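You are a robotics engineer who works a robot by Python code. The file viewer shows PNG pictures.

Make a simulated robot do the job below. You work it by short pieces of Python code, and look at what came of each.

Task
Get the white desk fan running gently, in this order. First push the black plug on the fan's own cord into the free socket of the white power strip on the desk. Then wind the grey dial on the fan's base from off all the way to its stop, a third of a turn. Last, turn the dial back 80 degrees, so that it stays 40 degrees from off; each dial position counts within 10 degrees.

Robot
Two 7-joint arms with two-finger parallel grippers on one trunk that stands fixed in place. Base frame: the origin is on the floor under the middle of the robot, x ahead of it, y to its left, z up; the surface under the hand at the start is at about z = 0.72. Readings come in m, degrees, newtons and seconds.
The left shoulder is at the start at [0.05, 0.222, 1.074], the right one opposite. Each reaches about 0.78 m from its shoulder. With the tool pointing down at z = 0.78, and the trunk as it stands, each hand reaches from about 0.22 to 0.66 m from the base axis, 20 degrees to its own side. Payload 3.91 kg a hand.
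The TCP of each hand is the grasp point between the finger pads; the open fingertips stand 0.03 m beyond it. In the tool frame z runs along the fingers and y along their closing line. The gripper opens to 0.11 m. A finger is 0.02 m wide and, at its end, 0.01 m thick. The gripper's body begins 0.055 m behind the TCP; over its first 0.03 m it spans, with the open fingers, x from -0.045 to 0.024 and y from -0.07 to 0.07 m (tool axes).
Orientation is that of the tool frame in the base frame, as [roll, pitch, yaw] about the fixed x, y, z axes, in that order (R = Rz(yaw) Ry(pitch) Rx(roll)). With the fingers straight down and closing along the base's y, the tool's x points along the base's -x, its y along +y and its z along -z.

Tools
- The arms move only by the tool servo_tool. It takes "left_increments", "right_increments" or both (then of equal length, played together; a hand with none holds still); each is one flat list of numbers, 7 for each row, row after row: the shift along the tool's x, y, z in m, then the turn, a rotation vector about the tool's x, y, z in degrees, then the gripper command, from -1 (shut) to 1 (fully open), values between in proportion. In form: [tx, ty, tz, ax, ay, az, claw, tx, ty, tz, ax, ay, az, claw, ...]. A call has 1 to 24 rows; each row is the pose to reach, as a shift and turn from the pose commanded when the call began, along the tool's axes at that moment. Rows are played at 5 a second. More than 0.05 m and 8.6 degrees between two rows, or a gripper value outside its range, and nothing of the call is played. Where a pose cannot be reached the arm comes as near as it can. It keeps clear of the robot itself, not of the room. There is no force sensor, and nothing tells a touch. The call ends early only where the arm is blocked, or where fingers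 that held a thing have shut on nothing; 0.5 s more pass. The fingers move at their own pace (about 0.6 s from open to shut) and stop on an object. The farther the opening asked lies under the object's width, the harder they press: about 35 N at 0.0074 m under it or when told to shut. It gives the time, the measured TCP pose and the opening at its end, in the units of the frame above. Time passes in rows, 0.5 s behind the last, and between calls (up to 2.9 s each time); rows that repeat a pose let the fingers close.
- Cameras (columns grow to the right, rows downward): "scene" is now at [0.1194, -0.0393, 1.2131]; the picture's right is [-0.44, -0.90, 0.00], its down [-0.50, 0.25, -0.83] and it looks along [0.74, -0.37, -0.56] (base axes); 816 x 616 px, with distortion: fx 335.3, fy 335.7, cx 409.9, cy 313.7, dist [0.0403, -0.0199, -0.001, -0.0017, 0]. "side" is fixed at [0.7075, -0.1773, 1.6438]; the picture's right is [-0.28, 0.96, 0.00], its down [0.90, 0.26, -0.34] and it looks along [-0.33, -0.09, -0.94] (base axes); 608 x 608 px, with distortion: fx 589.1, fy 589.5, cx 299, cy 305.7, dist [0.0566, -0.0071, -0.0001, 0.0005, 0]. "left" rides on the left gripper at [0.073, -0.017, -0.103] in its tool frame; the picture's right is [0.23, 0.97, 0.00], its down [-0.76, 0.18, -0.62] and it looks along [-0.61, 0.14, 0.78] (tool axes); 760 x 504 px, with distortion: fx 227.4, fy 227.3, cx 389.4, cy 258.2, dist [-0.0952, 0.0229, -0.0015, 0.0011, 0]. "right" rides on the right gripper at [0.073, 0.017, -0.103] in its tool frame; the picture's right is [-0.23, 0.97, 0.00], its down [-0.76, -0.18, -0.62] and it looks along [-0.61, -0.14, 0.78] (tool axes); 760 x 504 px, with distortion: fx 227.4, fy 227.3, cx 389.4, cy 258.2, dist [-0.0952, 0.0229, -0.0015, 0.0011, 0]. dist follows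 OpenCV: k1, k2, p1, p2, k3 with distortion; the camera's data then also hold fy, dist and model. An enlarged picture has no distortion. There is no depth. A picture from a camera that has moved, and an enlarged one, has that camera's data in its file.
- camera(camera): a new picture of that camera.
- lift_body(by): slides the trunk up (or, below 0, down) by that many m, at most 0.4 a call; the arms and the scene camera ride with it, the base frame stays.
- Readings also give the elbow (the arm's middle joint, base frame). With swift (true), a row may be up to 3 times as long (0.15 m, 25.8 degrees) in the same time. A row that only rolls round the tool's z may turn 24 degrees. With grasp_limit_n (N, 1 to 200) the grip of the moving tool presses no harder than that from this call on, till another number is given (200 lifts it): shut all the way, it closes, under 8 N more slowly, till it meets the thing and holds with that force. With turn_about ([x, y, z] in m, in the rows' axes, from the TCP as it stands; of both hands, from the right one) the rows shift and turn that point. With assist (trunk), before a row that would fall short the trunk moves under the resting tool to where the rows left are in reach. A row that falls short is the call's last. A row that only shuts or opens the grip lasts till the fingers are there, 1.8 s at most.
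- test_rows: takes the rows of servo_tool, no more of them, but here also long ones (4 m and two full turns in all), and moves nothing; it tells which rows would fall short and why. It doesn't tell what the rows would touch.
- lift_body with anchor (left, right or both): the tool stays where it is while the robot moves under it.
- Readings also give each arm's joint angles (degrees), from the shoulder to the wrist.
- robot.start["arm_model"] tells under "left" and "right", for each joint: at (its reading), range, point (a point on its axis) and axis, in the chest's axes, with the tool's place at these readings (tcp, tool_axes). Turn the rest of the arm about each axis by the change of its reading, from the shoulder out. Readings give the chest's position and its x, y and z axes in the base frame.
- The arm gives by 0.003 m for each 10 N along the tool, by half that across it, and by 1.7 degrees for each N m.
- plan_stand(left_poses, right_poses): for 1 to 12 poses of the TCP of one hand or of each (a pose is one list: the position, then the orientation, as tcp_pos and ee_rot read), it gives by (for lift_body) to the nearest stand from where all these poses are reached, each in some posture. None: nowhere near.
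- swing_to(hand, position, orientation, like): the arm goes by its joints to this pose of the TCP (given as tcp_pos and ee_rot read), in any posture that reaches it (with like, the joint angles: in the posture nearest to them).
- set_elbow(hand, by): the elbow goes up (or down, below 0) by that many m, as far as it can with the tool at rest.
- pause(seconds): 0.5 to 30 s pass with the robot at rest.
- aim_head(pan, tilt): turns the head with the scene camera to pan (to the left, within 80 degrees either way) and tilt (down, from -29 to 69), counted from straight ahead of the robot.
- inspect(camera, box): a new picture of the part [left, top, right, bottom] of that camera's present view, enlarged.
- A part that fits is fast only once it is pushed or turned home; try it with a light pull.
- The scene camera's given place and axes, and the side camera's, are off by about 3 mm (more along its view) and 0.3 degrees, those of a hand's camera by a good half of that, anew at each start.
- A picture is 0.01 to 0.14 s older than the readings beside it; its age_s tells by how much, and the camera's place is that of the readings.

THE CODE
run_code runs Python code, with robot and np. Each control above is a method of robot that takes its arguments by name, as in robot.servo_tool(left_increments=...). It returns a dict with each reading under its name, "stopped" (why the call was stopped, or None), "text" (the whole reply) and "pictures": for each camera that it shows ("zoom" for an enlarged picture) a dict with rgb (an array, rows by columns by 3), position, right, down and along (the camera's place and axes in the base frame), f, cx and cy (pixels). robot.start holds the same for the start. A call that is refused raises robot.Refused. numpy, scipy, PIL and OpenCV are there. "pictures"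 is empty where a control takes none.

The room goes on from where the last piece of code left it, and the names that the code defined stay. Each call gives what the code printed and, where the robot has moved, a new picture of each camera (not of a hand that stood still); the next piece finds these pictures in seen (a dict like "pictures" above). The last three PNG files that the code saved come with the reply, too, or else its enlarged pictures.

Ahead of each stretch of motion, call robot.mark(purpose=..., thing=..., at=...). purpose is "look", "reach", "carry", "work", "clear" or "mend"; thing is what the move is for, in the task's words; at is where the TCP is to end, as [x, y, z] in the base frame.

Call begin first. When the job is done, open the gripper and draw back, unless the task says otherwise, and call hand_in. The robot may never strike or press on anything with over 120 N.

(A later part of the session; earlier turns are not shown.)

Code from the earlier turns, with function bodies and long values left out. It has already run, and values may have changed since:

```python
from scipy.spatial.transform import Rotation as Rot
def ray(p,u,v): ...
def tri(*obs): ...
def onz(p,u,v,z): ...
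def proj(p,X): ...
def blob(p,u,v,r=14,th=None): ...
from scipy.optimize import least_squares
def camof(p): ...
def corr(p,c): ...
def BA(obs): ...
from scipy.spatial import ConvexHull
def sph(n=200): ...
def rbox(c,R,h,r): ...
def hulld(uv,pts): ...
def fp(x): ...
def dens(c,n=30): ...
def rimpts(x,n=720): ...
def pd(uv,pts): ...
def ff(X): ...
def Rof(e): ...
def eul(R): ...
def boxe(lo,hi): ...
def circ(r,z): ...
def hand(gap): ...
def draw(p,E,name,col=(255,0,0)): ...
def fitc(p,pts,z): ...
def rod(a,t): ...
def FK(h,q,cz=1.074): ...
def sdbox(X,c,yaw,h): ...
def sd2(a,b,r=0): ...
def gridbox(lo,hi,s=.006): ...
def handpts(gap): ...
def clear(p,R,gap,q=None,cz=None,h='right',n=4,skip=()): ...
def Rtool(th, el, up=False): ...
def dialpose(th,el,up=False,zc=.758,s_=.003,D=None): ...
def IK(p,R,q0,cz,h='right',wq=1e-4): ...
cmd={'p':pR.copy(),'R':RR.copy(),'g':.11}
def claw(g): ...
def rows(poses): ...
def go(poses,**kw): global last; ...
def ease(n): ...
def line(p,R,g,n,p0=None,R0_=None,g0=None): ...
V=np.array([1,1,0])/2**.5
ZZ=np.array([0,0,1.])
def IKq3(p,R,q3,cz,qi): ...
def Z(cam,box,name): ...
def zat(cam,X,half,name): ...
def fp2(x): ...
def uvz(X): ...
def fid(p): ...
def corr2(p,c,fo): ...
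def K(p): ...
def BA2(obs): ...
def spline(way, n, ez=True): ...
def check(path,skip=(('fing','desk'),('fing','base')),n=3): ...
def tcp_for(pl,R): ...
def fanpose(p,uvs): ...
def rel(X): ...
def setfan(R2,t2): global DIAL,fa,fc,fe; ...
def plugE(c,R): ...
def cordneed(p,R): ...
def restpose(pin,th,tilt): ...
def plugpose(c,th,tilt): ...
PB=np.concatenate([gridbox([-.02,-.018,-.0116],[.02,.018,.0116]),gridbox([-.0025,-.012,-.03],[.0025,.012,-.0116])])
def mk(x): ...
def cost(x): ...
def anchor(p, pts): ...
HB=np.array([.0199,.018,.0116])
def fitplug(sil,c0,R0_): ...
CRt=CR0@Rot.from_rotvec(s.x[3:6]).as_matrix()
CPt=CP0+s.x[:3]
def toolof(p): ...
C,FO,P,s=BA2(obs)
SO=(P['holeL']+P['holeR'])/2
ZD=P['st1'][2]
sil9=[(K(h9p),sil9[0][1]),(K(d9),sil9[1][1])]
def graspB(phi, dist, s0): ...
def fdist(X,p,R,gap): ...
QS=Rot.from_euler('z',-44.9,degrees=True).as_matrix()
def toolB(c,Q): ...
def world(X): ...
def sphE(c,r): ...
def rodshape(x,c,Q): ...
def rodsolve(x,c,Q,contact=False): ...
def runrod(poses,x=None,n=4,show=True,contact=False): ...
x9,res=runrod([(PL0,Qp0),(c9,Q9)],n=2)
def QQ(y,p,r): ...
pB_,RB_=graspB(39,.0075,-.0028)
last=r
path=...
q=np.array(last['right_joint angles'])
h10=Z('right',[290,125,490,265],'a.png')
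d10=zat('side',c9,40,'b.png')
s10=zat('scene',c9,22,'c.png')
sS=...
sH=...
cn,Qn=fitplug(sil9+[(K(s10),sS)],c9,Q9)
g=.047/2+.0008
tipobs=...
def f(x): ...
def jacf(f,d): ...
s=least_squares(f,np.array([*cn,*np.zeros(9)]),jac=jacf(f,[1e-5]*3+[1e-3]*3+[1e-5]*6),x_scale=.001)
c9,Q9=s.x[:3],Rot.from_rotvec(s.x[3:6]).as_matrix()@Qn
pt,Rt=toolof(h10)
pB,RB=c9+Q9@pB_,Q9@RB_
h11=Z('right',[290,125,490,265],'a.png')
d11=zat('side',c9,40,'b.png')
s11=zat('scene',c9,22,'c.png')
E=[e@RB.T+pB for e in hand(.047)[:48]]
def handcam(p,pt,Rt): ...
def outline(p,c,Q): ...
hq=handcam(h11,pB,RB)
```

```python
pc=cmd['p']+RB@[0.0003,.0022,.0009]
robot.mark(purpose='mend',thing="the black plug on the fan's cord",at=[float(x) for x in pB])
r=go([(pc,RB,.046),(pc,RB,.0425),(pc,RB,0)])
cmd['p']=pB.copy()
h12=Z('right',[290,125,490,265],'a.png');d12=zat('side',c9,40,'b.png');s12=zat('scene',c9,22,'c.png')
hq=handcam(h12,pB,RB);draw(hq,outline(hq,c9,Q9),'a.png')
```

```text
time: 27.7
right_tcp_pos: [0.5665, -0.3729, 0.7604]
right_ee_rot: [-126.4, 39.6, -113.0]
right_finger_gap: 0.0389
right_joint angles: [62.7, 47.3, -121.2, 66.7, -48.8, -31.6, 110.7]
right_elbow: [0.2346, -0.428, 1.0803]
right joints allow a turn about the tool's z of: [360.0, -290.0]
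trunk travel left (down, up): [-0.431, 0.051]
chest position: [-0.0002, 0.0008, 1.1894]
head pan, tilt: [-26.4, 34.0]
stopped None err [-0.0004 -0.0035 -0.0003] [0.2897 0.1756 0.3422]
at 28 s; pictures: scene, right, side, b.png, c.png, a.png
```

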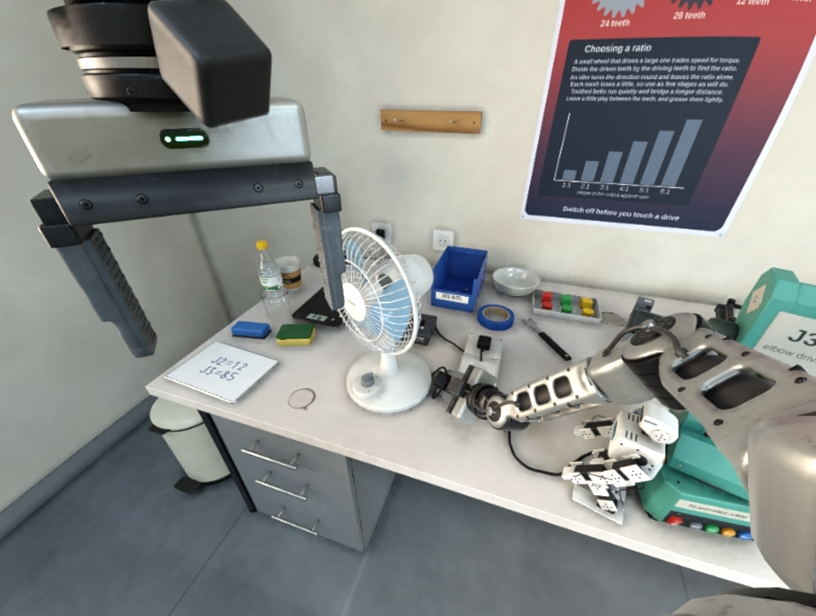

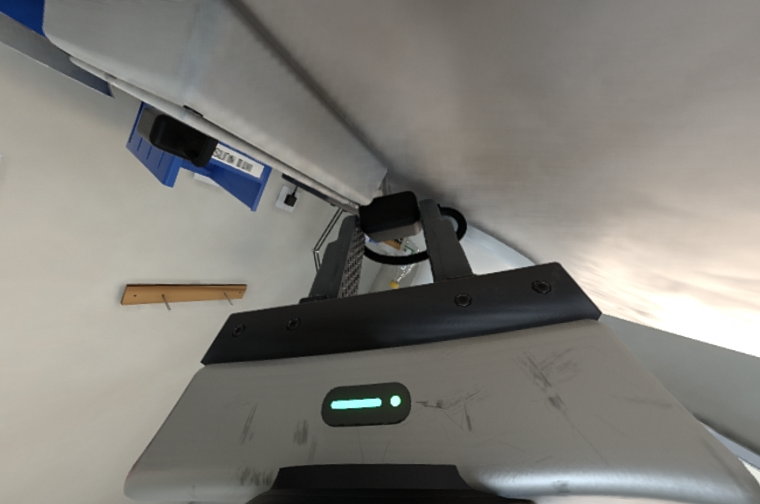

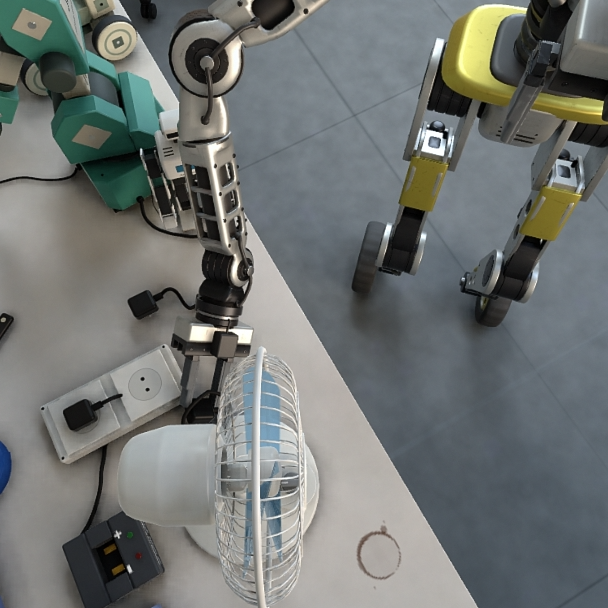

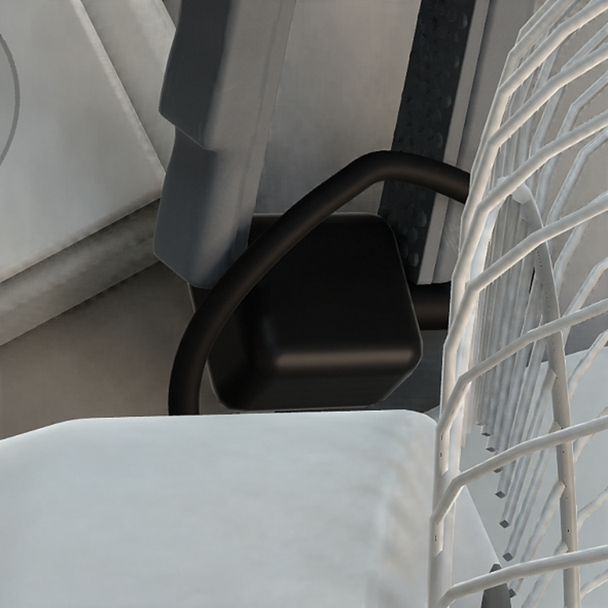

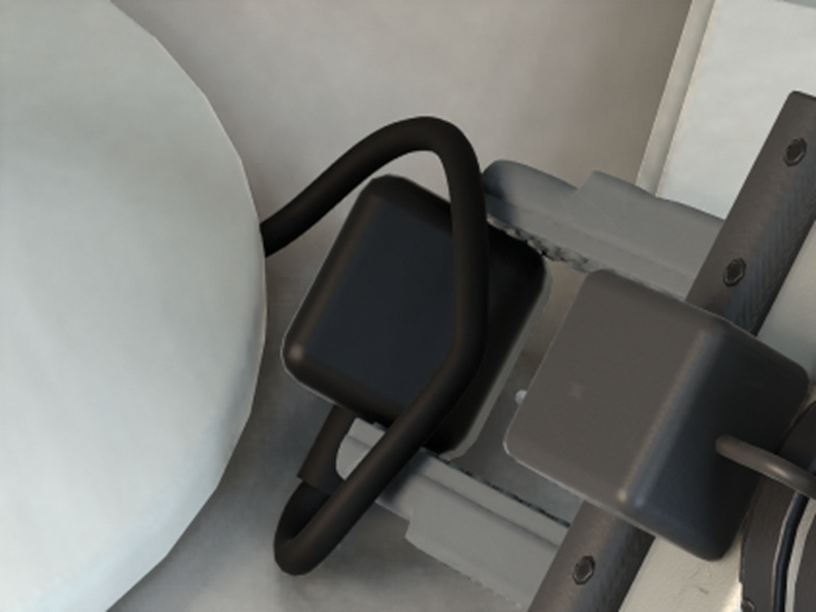

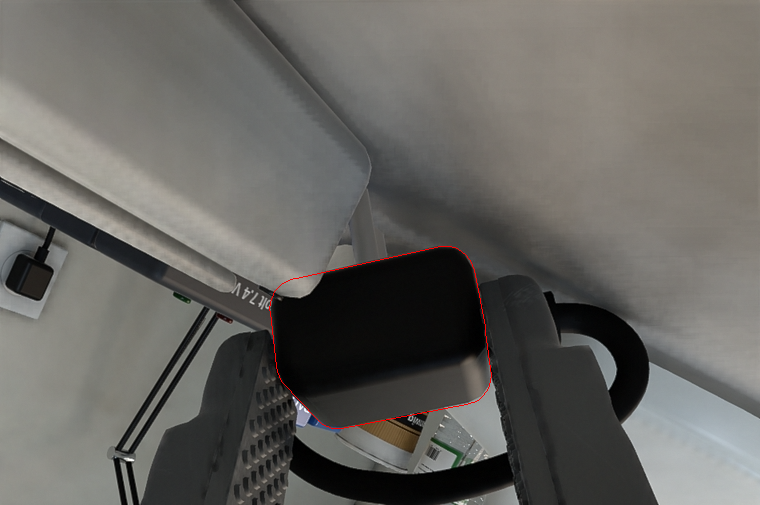

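```python
PB2=np.concatenate([PB,circ(.005,-.035)[:,[2,0,1]]])
def plugof(p,R): Q=R@RB_.T;return p-Q@pB_,Q
def checkB(path,x=None,rod=True):
    q=np.array(last['right_joint angles']);cz=last['chest position'][2];Rp=cmd['R']
    for p,R,g in path:
        q,e=IKq3(p,R,-118,cz,q);c,Q=plugof(p,R);w_=world(PB2@Q.T+c);ex=''
        if rod:
            x,X,en=rodsolve(x,c,Q);Y=(dens(X,4)-c)@Q;d=sdbox(Y,[0,0,0],0,HB);ex=f"att {((X[-1]-c)@Q).round(3)} cord {d.min():.4f} {Y[d.argmin()].round(3)}"
        print(round(np.degrees(Rot.from_matrix(R@Rp.T).magnitude()),1),round(e,4),q[3:].round(0),'strip',w_['strip'].min().round(3),'desk',w_['desk'].min().round(3),ex,clear(p,R,.04,q,cz,n=3,skip=(('fing','desk'),)));Rp=R
    print(robot.test_rows(right_increments=rows(path))['text'])
way=[(*toolB([.593,-.366,.757],QQ(-62,-30,-6)),0),(*toolB([.580,-.372,.768],QQ(-56,-20,-26)),0),(*toolB([.563,-.405,.788],QQ(-54,-10,-30)),0)]
path=spline(way,14);checkB(path,x9)
```

```text
2.9 0.0 [ 69. -40. -30. 100.] strip 0.005 desk 0.0 att [ 0.     0.036 -0.032] cord -0.0011 [ 0.019 -0.001  0.009] [(0.007, 'fing', 'strip'), (0.0148, 'fing', 'base'), (0.015, 'cam', 'desk')]
3.8 0.0 [ 72. -28. -29.  91.] strip 0.004 desk 0.002 att [ 0.001  0.038 -0.032] cord -0.0021 [0.018 0.    0.009] [(0.0086, 'fing', 'strip'), (0.0154, 'fing', 'base'), (0.0267, 'cam', 'desk')]
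4.5 0.0 [ 74. -14. -28.  79.] strip 0.002 desk 0.004 att [ 0.001  0.041 -0.031] cord -0.0020 [0.018 0.002 0.008] [(0.0095, 'fing', 'strip'), (0.0169, 'fing', 'base'), (0.0361, 'body', 'desk')]
5.0 0.0 [ 76.   1. -28.  66.] strip 0.002 desk 0.006 att [ 0.002  0.045 -0.03 ] cord -0.0019 [0.018 0.004 0.008] [(0.0109, 'fing', 'strip'), (0.0195, 'fing', 'base'), (0.0466, 'body', 'desk')]
5.3 0.0 [ 76.  17. -29.  53.] strip 0.001 desk 0.007 att [ 0.004  0.05  -0.029] cord -0.0017 [0.018 0.006 0.008] [(0.013, 'fing', 'strip'), (0.0233, 'fing', 'base'), (0.0581, 'body', 'desk')]
6.0 0.0 [ 76.  34. -31.  37.] strip -0.001 desk 0.008 att [ 0.006  0.056 -0.026] cord -0.0015 [0.018 0.009 0.009] [(0.0156, 'fing', 'strip'), (0.0281, 'fing', 'base'), (0.0512, 'box', 'cageS')]
6.7 0.0 [ 73.  51. -34.  23.] strip 0.001 desk 0.01 att [ 0.009  0.063 -0.021] cord -0.0009 [0.019 0.012 0.011] [(0.0188, 'fing', 'strip'), (0.0338, 'fing', 'base'), (0.0401, 'box', 'cageS')]
5.9 0.0 [ 71.  64. -39.  11.] strip 0.001 desk 0.013 att [ 0.012  0.069 -0.017] cord 0.0006 [0.019 0.015 0.012] [(0.0226, 'fing', 'strip'), (0.0313, 'box', 'cageS'), (0.0332, 'wrist', 'cageS')]
3.9 0.0 [ 68.  72. -42.   4.] strip 0.002 desk 0.017 att [ 0.013  0.075 -0.014] cord 0.0017 [0.018 0.019 0.013] [(0.0263, 'box', 'cageS'), (0.0268, 'fing', 'strip'), (0.0293, 'wrist', 'cageS')]
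3.0 0.0 [ 67.  78. -44.  -2.] strip 0.001 desk 0.021 att [ 0.013  0.081 -0.012] cord 0.0051 [0.013 0.02  0.016] [(0.0255, 'box', 'cageS'), (0.0285, 'wrist', 'cageS'), (0.0293, 'body', 'cageS')]
2.6 0.0 [ 65.  84. -45.  -7.] strip -0.0 desk 0.025 att [ 0.011  0.089 -0.009] cord 0.0085 [0.007 0.021 0.02 ] [(0.0285, 'box', 'cageS'), (0.0294, 'wrist', 'cageS'), (0.0334, 'wrist', 'cage')]
2.1 0.0 [ 63.  88. -46. -13.] strip -0.002 desk 0.029 att [ 0.008  0.097 -0.007] cord 0.0111 [0.001 0.021 0.022] [(0.0308, 'wrist', 'cageS'), (0.0361, 'box', 'cageS'), (0.0381, 'fing', 'strip')]
1.6 0.0 [ 63.  92. -47. -17.] strip 0.001 desk 0.032 att [ 0.005  0.103 -0.006] cord 0.0127 [-0.003  0.02   0.024] [(0.0376, 'wrist', 'cageS'), (0.041, 'fing', 'strip'), (0.045, 'box', 'cageS')]
1.2 0.0 [ 62.  95. -47. -20.] strip 0.003 desk 0.035 att [ 0.003  0.109 -0.006] cord 0.0134 [-0.009  0.021  0.025] [(0.0433, 'fing', 'strip'), (0.0467, 'wrist', 'cageS'), (0.0527, 'box', 'cageS')]
every row is in reach
at 28 s; pictures: scene, side
```

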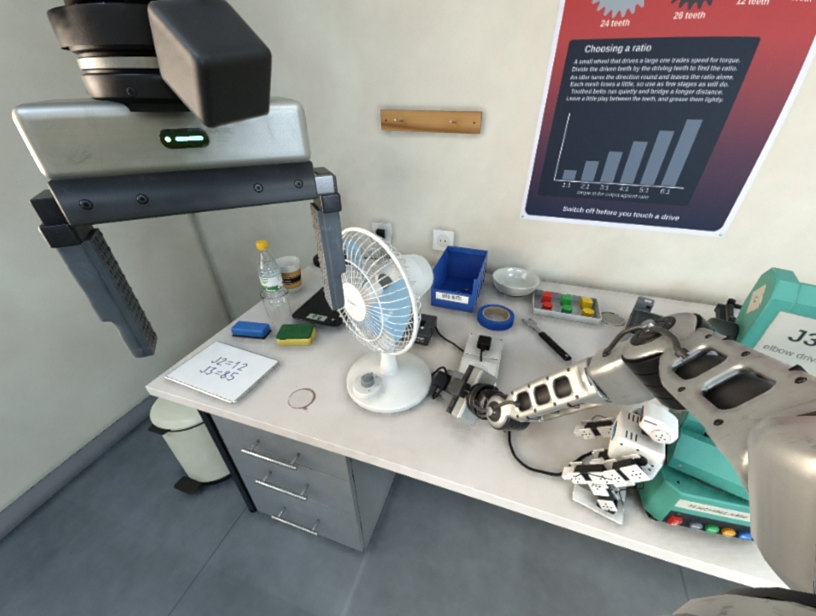

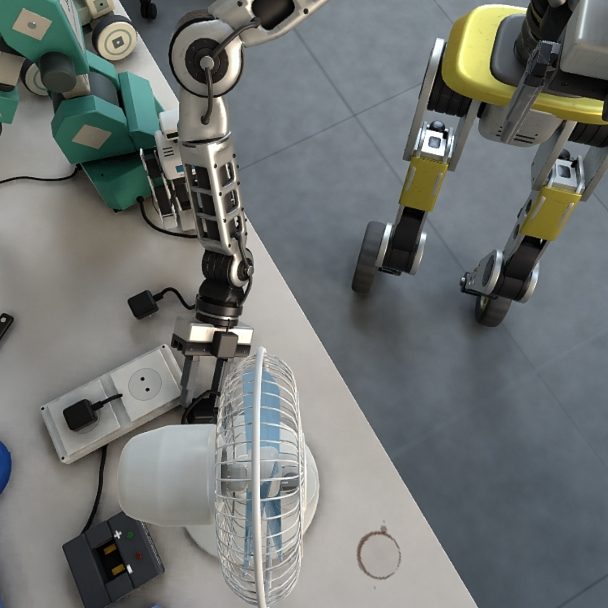

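```python
way=[(*toolB([.594,-.359,.758],QQ(-62,-30,-8)),0),(*toolB([.583,-.363,.773],QQ(-56,-20,-30)),0),(*toolB([.578,-.376,.787],QQ(-55,-15,-37)),0)]
path=spline(way,13);checkB(path,x9)
ok=min(world(PB2@plugof(p,R)[1].T+plugof(p,R)[0])['strip'].min() for p,R,g in path)>.003 and min(c[0] for p,R,g in path[4:] for c in clear(p,R,.04,n=6) if 'cage' in c[2])>.004
print(ok)
if ok:
    robot.mark(purpose='carry',thing="the black plug on the fan's cord",at=[float(x) for x in toolB(SO+.034*ZZ,QS)[0]])
    r=go(path);c,Q=plugof(cmd['p'],cmd['R'])
    h13=Z('right',[270,105,510,285],'a.png');d13=zat('side',c,50,'b.png');s13=zat('scene',c+.02*V-.01*ZZ,32,'c.png')
    hq=handcam(h13,pB,RB);draw(hq,outline(hq,c9,Q9),'a.png')
```

```text
2.9 0.0 [ 69. -40. -30. 100.] strip 0.005 desk -0.0 att [ 0.001  0.035 -0.032] cord -0.0011 [ 0.017 -0.003  0.01 ] [(0.0075, 'fing', 'strip'), (0.014, 'fing', 'base'), (0.0147, 'cam', 'desk')]
3.8 0.0 [ 72. -28. -29.  90.] strip 0.006 desk 0.001 att [ 0.003  0.036 -0.033] cord -0.0016 [ 0.018 -0.001  0.009] [(0.0097, 'fing', 'strip'), (0.0135, 'fing', 'base'), (0.0262, 'cam', 'desk')]
4.5 0.0 [ 74. -14. -29.  78.] strip 0.006 desk 0.003 att [ 0.004  0.039 -0.033] cord -0.0016 [ 0.016 -0.001  0.01 ] [(0.0121, 'fing', 'strip'), (0.014, 'fing', 'base'), (0.0355, 'body', 'desk')]
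5.0 0.0 [ 76.   2. -30.  66.] strip 0.006 desk 0.006 att [ 0.006  0.042 -0.033] cord -0.0022 [0.017 0.    0.009] [(0.014, 'fing', 'strip'), (0.016, 'fing', 'base'), (0.0459, 'body', 'desk')]
5.3 0.0 [ 76.  17. -31.  53.] strip 0.006 desk 0.007 att [ 0.008  0.046 -0.032] cord -0.0026 [0.017 0.002 0.009] [(0.016, 'fing', 'strip'), (0.0193, 'fing', 'base'), (0.0573, 'box', 'cageS')]
5.7 0.0 [ 76.  32. -33.  40.] strip 0.006 desk 0.009 att [ 0.01   0.051 -0.03 ] cord -0.0026 [0.017 0.004 0.009] [(0.0183, 'fing', 'strip'), (0.0239, 'fing', 'base'), (0.0449, 'box', 'cageS')]
6.3 0.0 [ 74.  48. -36.  27.] strip 0.006 desk 0.012 att [ 0.012  0.057 -0.027] cord -0.0021 [0.017 0.007 0.01 ] [(0.0213, 'fing', 'strip'), (0.0292, 'fing', 'base'), (0.0317, 'box', 'cageS')]
6.2 0.0 [ 71.  60. -41.  16.] strip 0.007 desk 0.015 att [ 0.014  0.063 -0.023] cord -0.0014 [0.017 0.01  0.01 ] [(0.0203, 'wrist', 'cageS'), (0.0207, 'box', 'cageS'), (0.0253, 'fing', 'strip')]
5.2 0.0 [ 68.  70. -45.   8.] strip 0.008 desk 0.019 att [ 0.016  0.069 -0.02 ] cord -0.0008 [0.017 0.013 0.011] [(0.0104, 'wrist', 'cageS'), (0.0121, 'box', 'cageS'), (0.0142, 'body', 'cageS')]
3.7 0.0 [ 65.  76. -48.   2.] strip 0.008 desk 0.023 att [ 0.017  0.074 -0.018] cord -0.0005 [0.017 0.016 0.011] [(0.0031, 'wrist', 'cageS'), (0.0069, 'body', 'cageS'), (0.0072, 'box', 'cageS')]
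2.9 0.0 [ 62.  81. -51.  -2.] strip 0.006 desk 0.028 att [ 0.015  0.079 -0.016] cord 0.0017 [0.014 0.018 0.013] [(-0.0005, 'wrist', 'cageS'), (0.0034, 'body', 'cageS'), (0.0038, 'wrist', 'cage')]
2.1 0.0 [ 60.  84. -53.  -6.] strip 0.004 desk 0.032 att [ 0.013  0.084 -0.013] cord 0.0039 [0.011 0.019 0.015] [(-0.0023, 'wrist', 'cageS'), (0.0003, 'wrist', 'cage'), (0.0017, 'box', 'cageS')]
1.3 0.0 [ 59.  86. -54.  -8.] strip 0.005 desk 0.035 att [ 0.011  0.087 -0.012] cord 0.0055 [0.007 0.02  0.017] [(-0.0059, 'wrist', 'cageS'), (-0.0039, 'wrist', 'cage'), (0.0049, 'body', 'cageS')]
every row is in reach
False
at 28 s; pictures: scene, side
```

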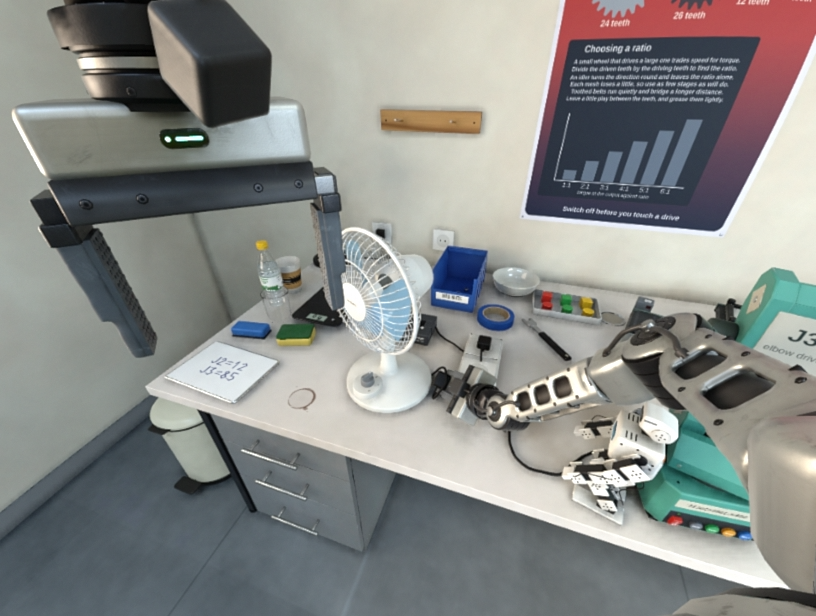

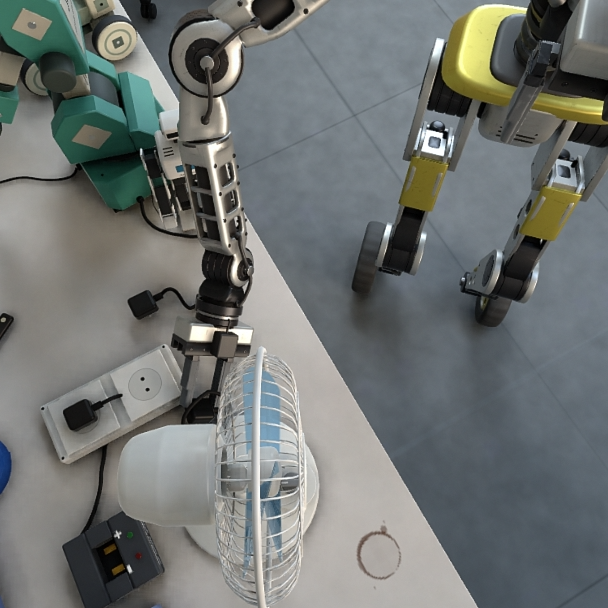

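```python
way=[(*toolB([.592,-.359,.758],QQ(-63,-31,-8)),0),(*toolB([.576,-.360,.766],QQ(-64,-24,-24)),0),(*toolB([.564,-.368,.773],QQ(-66,-20,-29)),0)]
path=spline(way,12);checkB(path,x9)
ok=min(world(PB2@plugof(p,R)[1].T+plugof(p,R)[0])['strip'].min() for p,R,g in path)>.003 and min([c[0] for p,R,g in path[4:] for c in clear(p,R,.04,n=8) if 'cage' in c[2]])>.008
print(ok)
if ok:
    robot.mark(purpose='carry',thing="the black plug on the fan's cord",at=[float(x) for x in toolB(SO+.034*ZZ,QS)[0]])
    r=go(path);c,Q=plugof(cmd['p'],cmd['R'])
    h13=Z('right',[270,105,510,285],'a.png');d13=zat('side',c,50,'b.png');s13=zat('scene',c+.02*V-.01*ZZ,32,'c.png')
    hq=handcam(h13,pB,RB);draw(hq,outline(hq,c9,Q9),'a.png')
```

```text
2.7 0.0 [ 69. -40. -30. 100.] strip 0.005 desk 0.0 att [ 0.001  0.035 -0.033] cord -0.0013 [ 0.017 -0.003  0.01 ] [(0.0077, 'fing', 'strip'), (0.0142, 'fing', 'base'), (0.0149, 'cam', 'desk')]
3.6 0.0 [ 72. -28. -29.  90.] strip 0.006 desk 0.002 att [ 0.002  0.037 -0.033] cord -0.0017 [ 0.018 -0.001  0.008] [(0.01, 'fing', 'strip'), (0.0141, 'fing', 'base'), (0.0263, 'body', 'desk')]
4.4 0.0 [ 74. -15. -29.  78.] strip 0.005 desk 0.004 att [ 0.004  0.039 -0.033] cord -0.0024 [ 0.016 -0.001  0.009] [(0.0122, 'fing', 'strip'), (0.0149, 'fing', 'base'), (0.0351, 'body', 'desk')]
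4.9 0.0 [ 76.   0. -31.  66.] strip 0.005 desk 0.006 att [ 0.006  0.042 -0.033] cord -0.0030 [0.017 0.001 0.009] [(0.0139, 'fing', 'strip'), (0.0167, 'fing', 'base'), (0.045, 'body', 'desk')]
5.3 0.0 [ 77.  14. -33.  55.] strip 0.005 desk 0.008 att [ 0.008  0.047 -0.032] cord -0.0030 [0.017 0.003 0.008] [(0.0156, 'fing', 'strip'), (0.0196, 'fing', 'base'), (0.0554, 'body', 'desk')]
5.6 0.0 [ 77.  28. -36.  45.] strip 0.006 desk 0.009 att [ 0.009  0.053 -0.03 ] cord -0.0028 [0.017 0.006 0.009] [(0.0173, 'fing', 'strip'), (0.0233, 'fing', 'base'), (0.0482, 'box', 'cageS')]
6.0 0.0 [ 76.  40. -39.  37.] strip 0.009 desk 0.01 att [ 0.011  0.061 -0.026] cord -0.0017 [0.017 0.01  0.01 ] [(0.0198, 'fing', 'strip'), (0.0277, 'fing', 'base'), (0.0366, 'box', 'cageS')]
5.5 0.0 [ 75.  50. -43.  30.] strip 0.011 desk 0.012 att [ 0.013  0.068 -0.021] cord -0.0000 [0.02  0.017 0.01 ] [(0.0236, 'fing', 'strip'), (0.0274, 'box', 'cageS'), (0.0298, 'wrist', 'cage')]
4.2 0.0 [ 73.  57. -46.  26.] strip 0.012 desk 0.014 att [ 0.014  0.075 -0.017] cord 0.0020 [0.017 0.019 0.013] [(0.0197, 'wrist', 'cage'), (0.0198, 'wrist', 'cageS'), (0.0214, 'box', 'cageS')]
3.1 0.0 [ 72.  62. -48.  23.] strip 0.011 desk 0.017 att [ 0.014  0.081 -0.013] cord 0.0056 [0.012 0.02  0.017] [(0.0143, 'wrist', 'cageS'), (0.0158, 'wrist', 'cage'), (0.0193, 'box', 'cageS')]
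2.3 0.0 [ 72.  65. -49.  21.] strip 0.009 desk 0.019 att [ 0.012  0.087 -0.009] cord 0.0085 [0.008 0.021 0.02 ] [(0.0123, 'wrist', 'cageS'), (0.0167, 'wrist', 'cage'), (0.0195, 'box', 'cageS')]
1.5 0.0 [ 72.  68. -50.  20.] strip 0.008 desk 0.021 att [ 0.011  0.091 -0.007] cord 0.0105 [0.005 0.022 0.022] [(0.0121, 'wrist', 'cageS'), (0.0193, 'wrist', 'cage'), (0.0198, 'box', 'cageS')]
every row is in reach
True
time: 30.6
right_tcp_pos: [0.5499, -0.3619, 0.8071]
right_ee_rot: [-159.9, 9.6, -152.5]
right_finger_gap: 0.0389
right_joint angles: [83.5, 42.3, -122.4, 71.7, 69.9, -47.8, 20.2]
right_elbow: [0.2773, -0.414, 1.1493]
right joints allow a turn about the tool's z of: [160.0, -190.0]
trunk travel left (down, up): [-0.431, 0.051]
chest position: [-0.0, 0.0007, 1.1891]
head pan, tilt: [-26.4, 34.0]
stopped None err [-0.0006 -0.0015 -0.0001] [ 0.2569 -0.1016  0.0791]
at 31 s; pictures: scene, right, side, b.png, c.png, a.png
```

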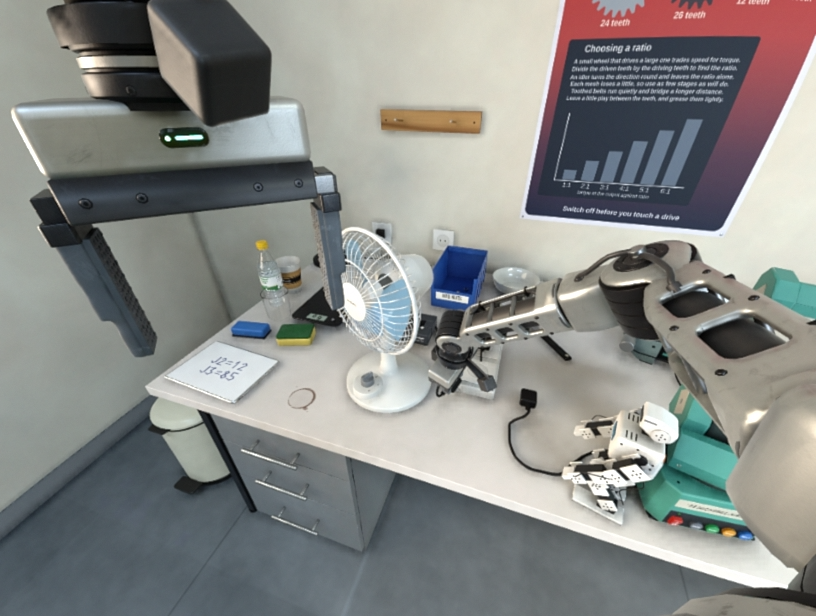

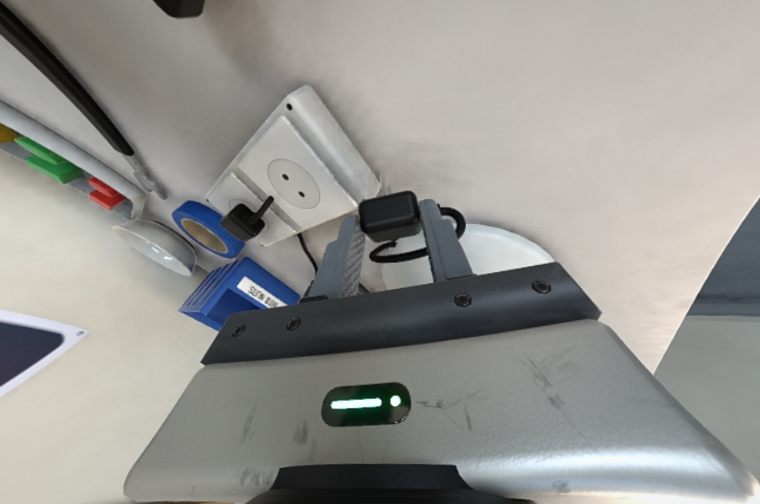

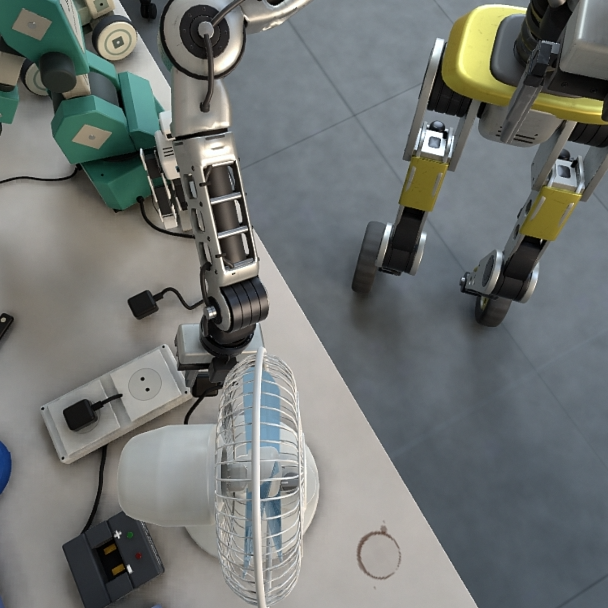

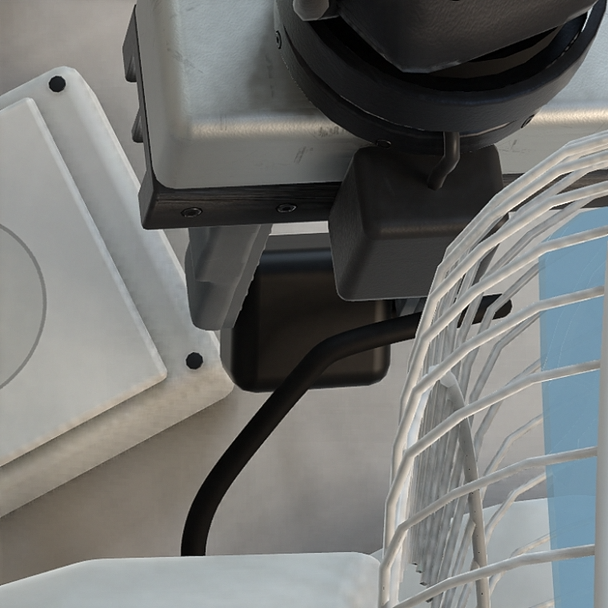

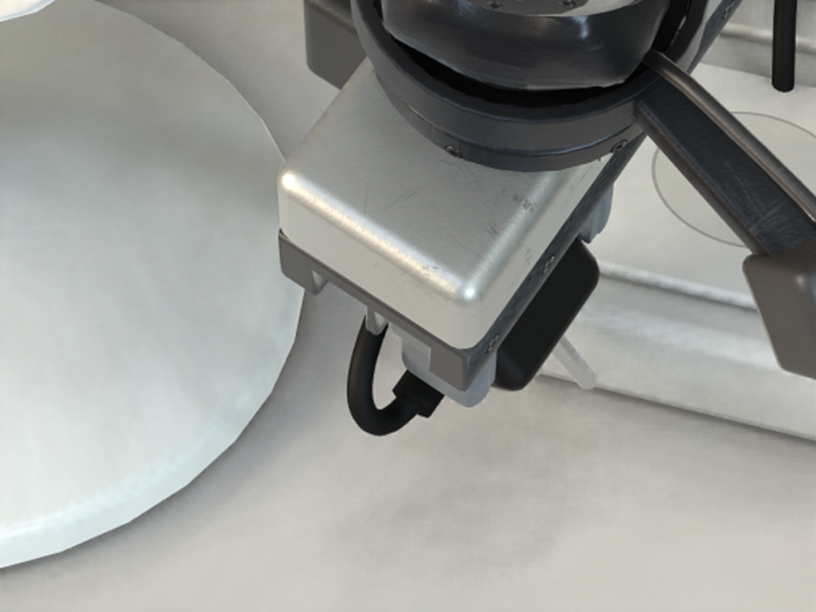

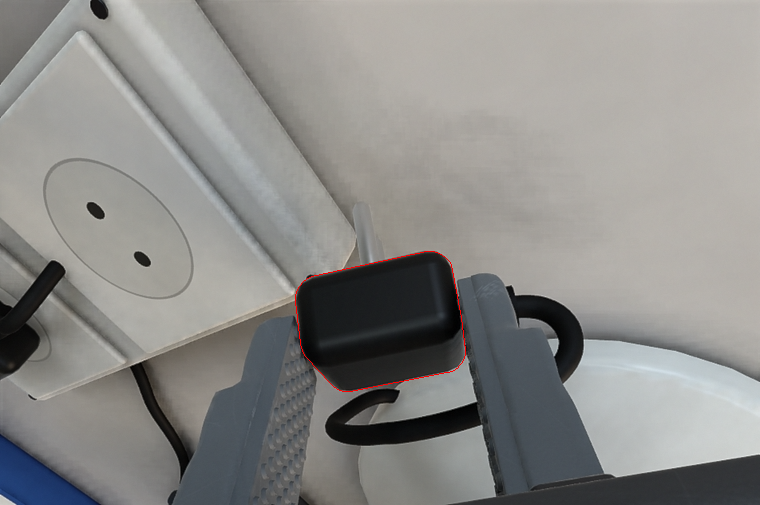

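```python
q=np.array(last['right_joint angles'])
for cz in (1.189,1.13,1.08):
    q,e=IKq3(cmd['p'],cmd['R'],-121,cz,q);print(cz,clear(cmd['p'],cmd['R'],.04,q,cz,n=3))
way=[(*toolB([.563,-.385,.792],QQ(-61,-14,-24)),0),(*toolB([.574,-.428,.797],QQ(-51,-4,-9)),0),(*toolB(SO+.035*ZZ,QS),0)]
path=spline(way,12)
sv=last;last=dict(last);last['chest position']=[0,0,1.08];last['right_joint angles']=q
xr,_=runrod([(c9,Q9),plugof(cmd['p'],cmd['R'])],x9,n=4,show=False)
checkB(path+[(*toolB(SO+.0116*ZZ,QS),0)],xr);last=sv
print(robot.test_rows(right_increments=rows([(p+.109*ZZ,R,g) for p,R,g in path+[(*toolB(SO,QS),0)]]))['text'])
```

```text
1.189 [(0.0118, 'wrist', 'cageS'), (0.0189, 'wrist', 'cage'), (0.0198, 'box', 'cageS')]
1.13 [(0.0125, 'wrist', 'cageS'), (0.0198, 'box', 'cageS'), (0.02, 'wrist', 'cage')]
1.08 [(0.0132, 'wrist', 'cageS'), (0.0198, 'box', 'cageS'), (0.0213, 'wrist', 'cage')]
1.9 0.0 [ 84.  75. -60.  13.] strip 0.012 desk 0.026 att [ 0.009  0.094 -0.011] cord 0.0097 [0.003 0.022 0.021] [(0.022, 'box', 'cageS'), (0.0233, 'wrist', 'cageS'), (0.0253, 'body', 'cageS')]
2.7 0.0 [ 84.  77. -59.   9.] strip 0.012 desk 0.032 att [ 0.007  0.098 -0.017] cord 0.0089 [-0.001  0.02   0.02 ] [(0.0255, 'box', 'cageS'), (0.031, 'body', 'cageS'), (0.0324, 'box', 'cage')]
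3.4 0.0 [ 84.  80. -56.   4.] strip 0.01 desk 0.037 att [ 0.005  0.101 -0.024] cord 0.0081 [-0.005  0.021  0.019] [(0.0317, 'box', 'cageS'), (0.0408, 'body', 'cageS'), (0.0411, 'box', 'cage')]
4.1 0.0 [ 83.  85. -53.  -3.] strip 0.009 desk 0.039 att [ 0.003  0.102 -0.027] cord 0.0079 [-0.008  0.021  0.019] [(0.0444, 'box', 'cageS'), (0.0469, 'fing', 'strip'), (0.0546, 'box', 'cage')]
5.0 0.0 [ 81.  92. -50. -13.] strip 0.008 desk 0.04 att [ 0.     0.103 -0.032] cord 0.0076 [-0.011  0.021  0.019] [(0.0463, 'fing', 'strip'), (0.0623, 'box', 'cageS'), (0.0677, 'elbow', 'teal')]
5.5 0.0 [ 77. 102. -46. -25.] strip 0.009 desk 0.041 att [-0.004  0.103 -0.038] cord 0.0071 [-0.012  0.023  0.017] [(0.0438, 'fing', 'strip'), (0.0624, 'elbow', 'teal'), (0.0637, 'elbow', 'toy')]
5.3 0.0 [ 72. 113. -45. -39.] strip 0.011 desk 0.043 att [-0.008  0.104 -0.045] cord 0.0070 [-0.018  0.021  0.018] [(0.0419, 'fing', 'strip'), (0.051, 'elbow', 'teal'), (0.0585, 'elbow', 'toy')]
4.6 0.0 [ 66. 125. -46. -52.] strip 0.012 desk 0.044 att [-0.012  0.106 -0.052] cord 0.0072 [-0.022  0.022  0.017] [(0.042, 'fing', 'strip'), (0.0427, 'elbow', 'teal'), (0.0542, 'elbow', 'toy')]
3.8 0.0 [ 60. 135. -48. -63.] strip 0.012 desk 0.044 att [-0.017  0.107 -0.055] cord 0.0081 [-0.023  0.024  0.016] [(0.0375, 'elbow', 'teal'), (0.0408, 'fing', 'strip'), (0.0494, 'elbow', 'toy')]
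3.1 0.0 [ 53. 143. -51. -72.] strip 0.01 desk 0.042 att [-0.021  0.108 -0.057] cord 0.0093 [-0.024  0.026  0.015] [(0.035, 'elbow', 'teal'), (0.0382, 'fing', 'strip'), (0.0434, 'fore', 'teal')]
2.4 0.0 [ 47. 150. -54. -79.] strip 0.007 desk 0.039 att [-0.025  0.109 -0.058] cord 0.0106 [-0.025  0.027  0.015] [(0.0348, 'elbow', 'teal'), (0.0353, 'fing', 'strip'), (0.0391, 'elbow', 'toy')]
1.7 0.0 [ 41. 155. -57. -84.] strip 0.005 desk 0.037 att [-0.028  0.11  -0.059] cord 0.0118 [-0.026  0.027  0.015] [(0.033, 'fing', 'strip'), (0.0351, 'elbow', 'toy'), (0.0361, 'elbow', 'teal')]
0.0 0.0 [ 37. 159. -57. -87.] strip -0.014 desk 0.014 att [-0.028  0.11  -0.035] cord 0.0122 [-0.021  0.025  0.022] [(0.0096, 'fing', 'strip'), (0.0222, 'elbow', 'toy'), (0.0372, 'fore', 'toy')]
right hand would fall short: row 12, 13 (row 12: the arm is stretched; short by 0.008 m and 2.0 degrees; the last pose is in reach with the trunk moved by -0.05 m; with assist the robot looks for a place from which the rows are in reach)
every row is in reach
at 31 s; pictures: scene, side
```

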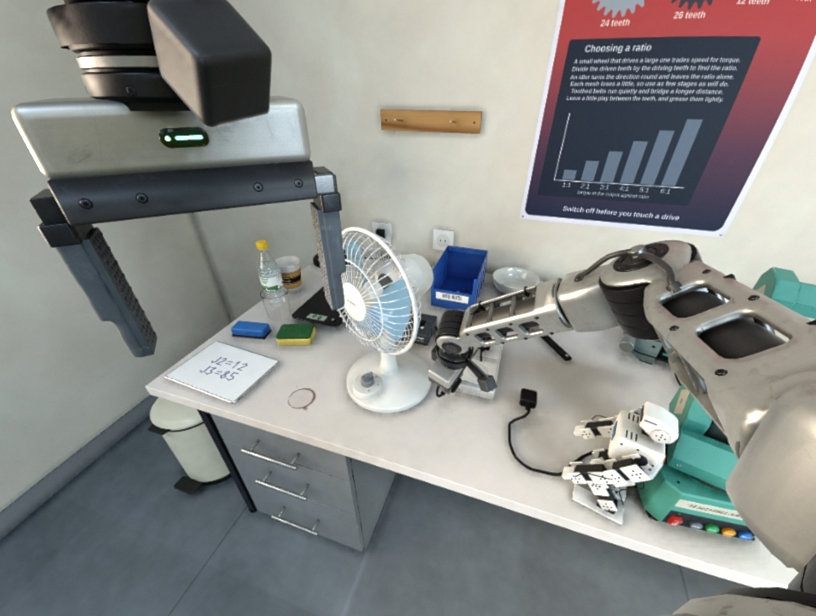

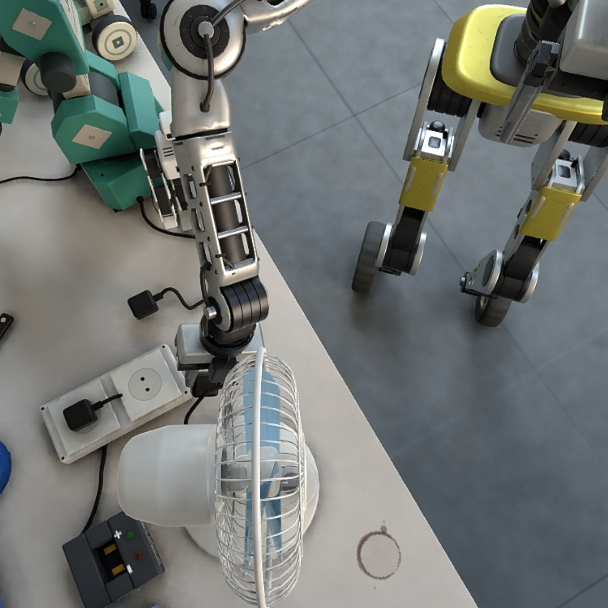

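```python
for cz in (1.08,1.095,1.11):
  for q3 in (-118,-105,-95,-85):
    out=[]
    for z in (.035,.0116):
        p,R=toolB(SO+z*ZZ,QS);qq,e=IKq3(p,R,q3,cz,np.array([85,55,q3,40,150,-57,-84.]));pts=FK('right',qq,cz)[2];out+=[qq.round(0)[[3,4]],round(e,4),pts[3].round(3),[c for c in clear(p,R,.04,qq,cz,n=30) if c[2] in('toy','teal')][0]]
    print(cz,q3,*out)
  print(robot.test_rows(right_increments=rows([(p+(1.189-cz)*ZZ,R,g) for p,R,g in path+[(*toolB(SO,QS),0)]]))['text'])
```

```text
1.08 -118 [ 41. 155.] 0.0 [ 0.233 -0.458  1.06 ] (0.0351, 'elbow', 'toy') [ 37. 159.] 0.0 [ 0.24  -0.451  1.046] (0.0222, 'elbow', 'toy')
1.08 -105 [ 41. 145.] 0.0 [ 0.227 -0.461  1.048] (0.0244, 'elbow', 'toy') [ 37. 148.] 0.0 [ 0.234 -0.453  1.035] (0.0118, 'elbow', 'toy')
1.08 -95 [ 41. 137.] 0.0 [ 0.224 -0.462  1.038] (0.0162, 'elbow', 'toy') [ 37. 140.] 0.0 [ 0.231 -0.454  1.027] (0.004, 'elbow', 'toy')
1.08 -85 [ 41. 130.] 0.0 [ 0.221 -0.462  1.029] (0.008, 'elbow', 'toy') [ 37. 132.] 0.0 [ 0.228 -0.454  1.018] (-0.0037, 'elbow', 'toy')
every row is in reach
1.095 -118 [ 38. 158.] 0.0 [ 0.237 -0.453  1.066] (0.0392, 'elbow', 'teal') [ 33. 162.] 0.0 [ 0.245 -0.444  1.051] (0.0274, 'elbow', 'toy')
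1.095 -105 [ 38. 147.] 0.0 [ 0.232 -0.456  1.055] (0.03, 'elbow', 'toy') [ 33. 150.] 0.0 [ 0.239 -0.447  1.041] (0.0174, 'elbow', 'toy')
1.095 -95 [ 38. 139.] 0.0 [ 0.228 -0.457  1.046] (0.022, 'elbow', 'toy') [ 33. 142.] 0.0 [ 0.236 -0.448  1.033] (0.0099, 'elbow', 'toy')
1.095 -85 [ 38. 131.] 0.0 [ 0.225 -0.457  1.037] (0.014, 'elbow', 'toy') [ 33. 134.] 0.0 [ 0.233 -0.448  1.025] (0.0026, 'elbow', 'toy')
every row is in reach
1.11 -118 [ 35. 160.] 0.0 [ 0.242 -0.448  1.072] (0.0431, 'elbow', 'teal') [ 29. 164.] 0.0001 [ 0.25  -0.437  1.054] (0.0319, 'elbow', 'toy')
1.11 -105 [ 35. 149.] 0.0 [ 0.236 -0.451  1.061] (0.0355, 'elbow', 'toy') [ 29. 153.] 0.0 [ 0.245 -0.439  1.046] (0.0231, 'elbow', 'toy')
1.11 -95 [ 35. 141.] 0.0 [ 0.233 -0.452  1.053] (0.0278, 'elbow', 'toy') [ 29. 144.] 0.0 [ 0.242 -0.44   1.039] (0.0161, 'elbow', 'toy')
1.11 -85 [ 35. 133.] 0.0 [ 0.23  -0.452  1.045] (0.0201, 'elbow', 'toy') [ 29. 136.] 0.0 [ 0.239 -0.44   1.032] (0.0094, 'elbow', 'toy')
every row is in reach
at 31 s; pictures: scene, side
```

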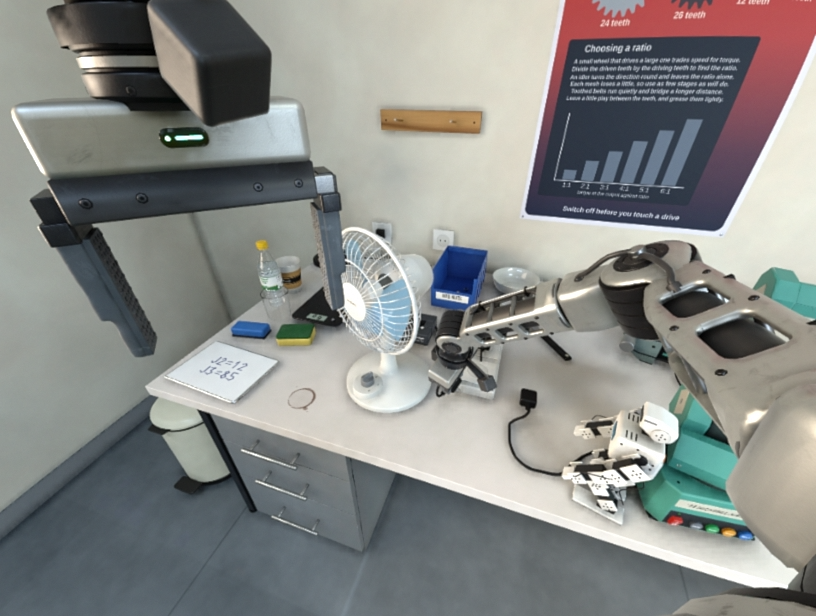

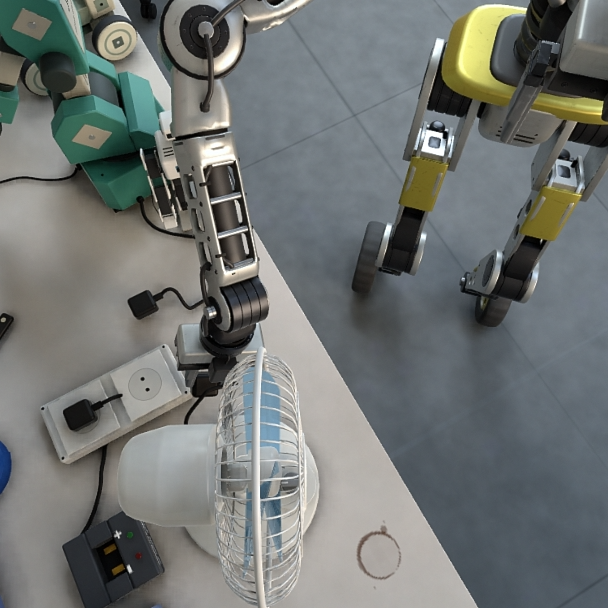

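```python
robot.mark(purpose='carry',thing="the black plug on the fan's cord",at=[float(x) for x in toolB(SO+.035*ZZ,QS)[0]])
r=robot.lift_body(by=-.09,anchor='right');last=r;print(r['right_tcp_pos'],r['right_joint angles'],r['chest position'],r['stopped'])
r=go(path)
q=np.array(last['right_joint angles']);print(clear(cmd['p'],cmd['R'],.04,q,last['chest position'][2],n=4))
h14=Z('right',[300,135,465,245],'a.png');d14=zat('side',SO+.02*ZZ,48,'b.png');s14=zat('scene',SO+.015*ZZ,22,'c.png')
```

```text
[0.5505, -0.3618, 0.8086] [95.4, 48.2, -121.4, 81.9, 73.5, -57.7, 17.1] [0.0005, -0.0003, 1.0989] None
time: 35.5
right_tcp_pos: [0.5697, -0.4805, 0.8161]
right_ee_rot: [179.7, 39.0, -135.0]
right_finger_gap: 0.0389
right_joint angles: [72.8, 53.9, -90.5, 34.3, 137.0, -62.1, -81.5]
right_elbow: [0.2342, -0.4524, 1.0426]
right joints allow a turn about the tool's z of: [260.0, -90.0]
trunk travel left (down, up): [-0.341, 0.141]
chest position: [0.0007, -0.0003, 1.0989]
head pan, tilt: [-26.4, 34.0]
stopped None err [ 0.0014 -0.0025 -0.    ] [0.1647 0.165  0.0888]
[(0.0199, 'elbow', 'toy'), (0.033, 'fing', 'strip'), (0.0349, 'fore', 'toy'), (0.0388, 'elbow', 'teal')]
at 35 s; pictures: scene, right, left, side, a.png, b.png, c.png
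```

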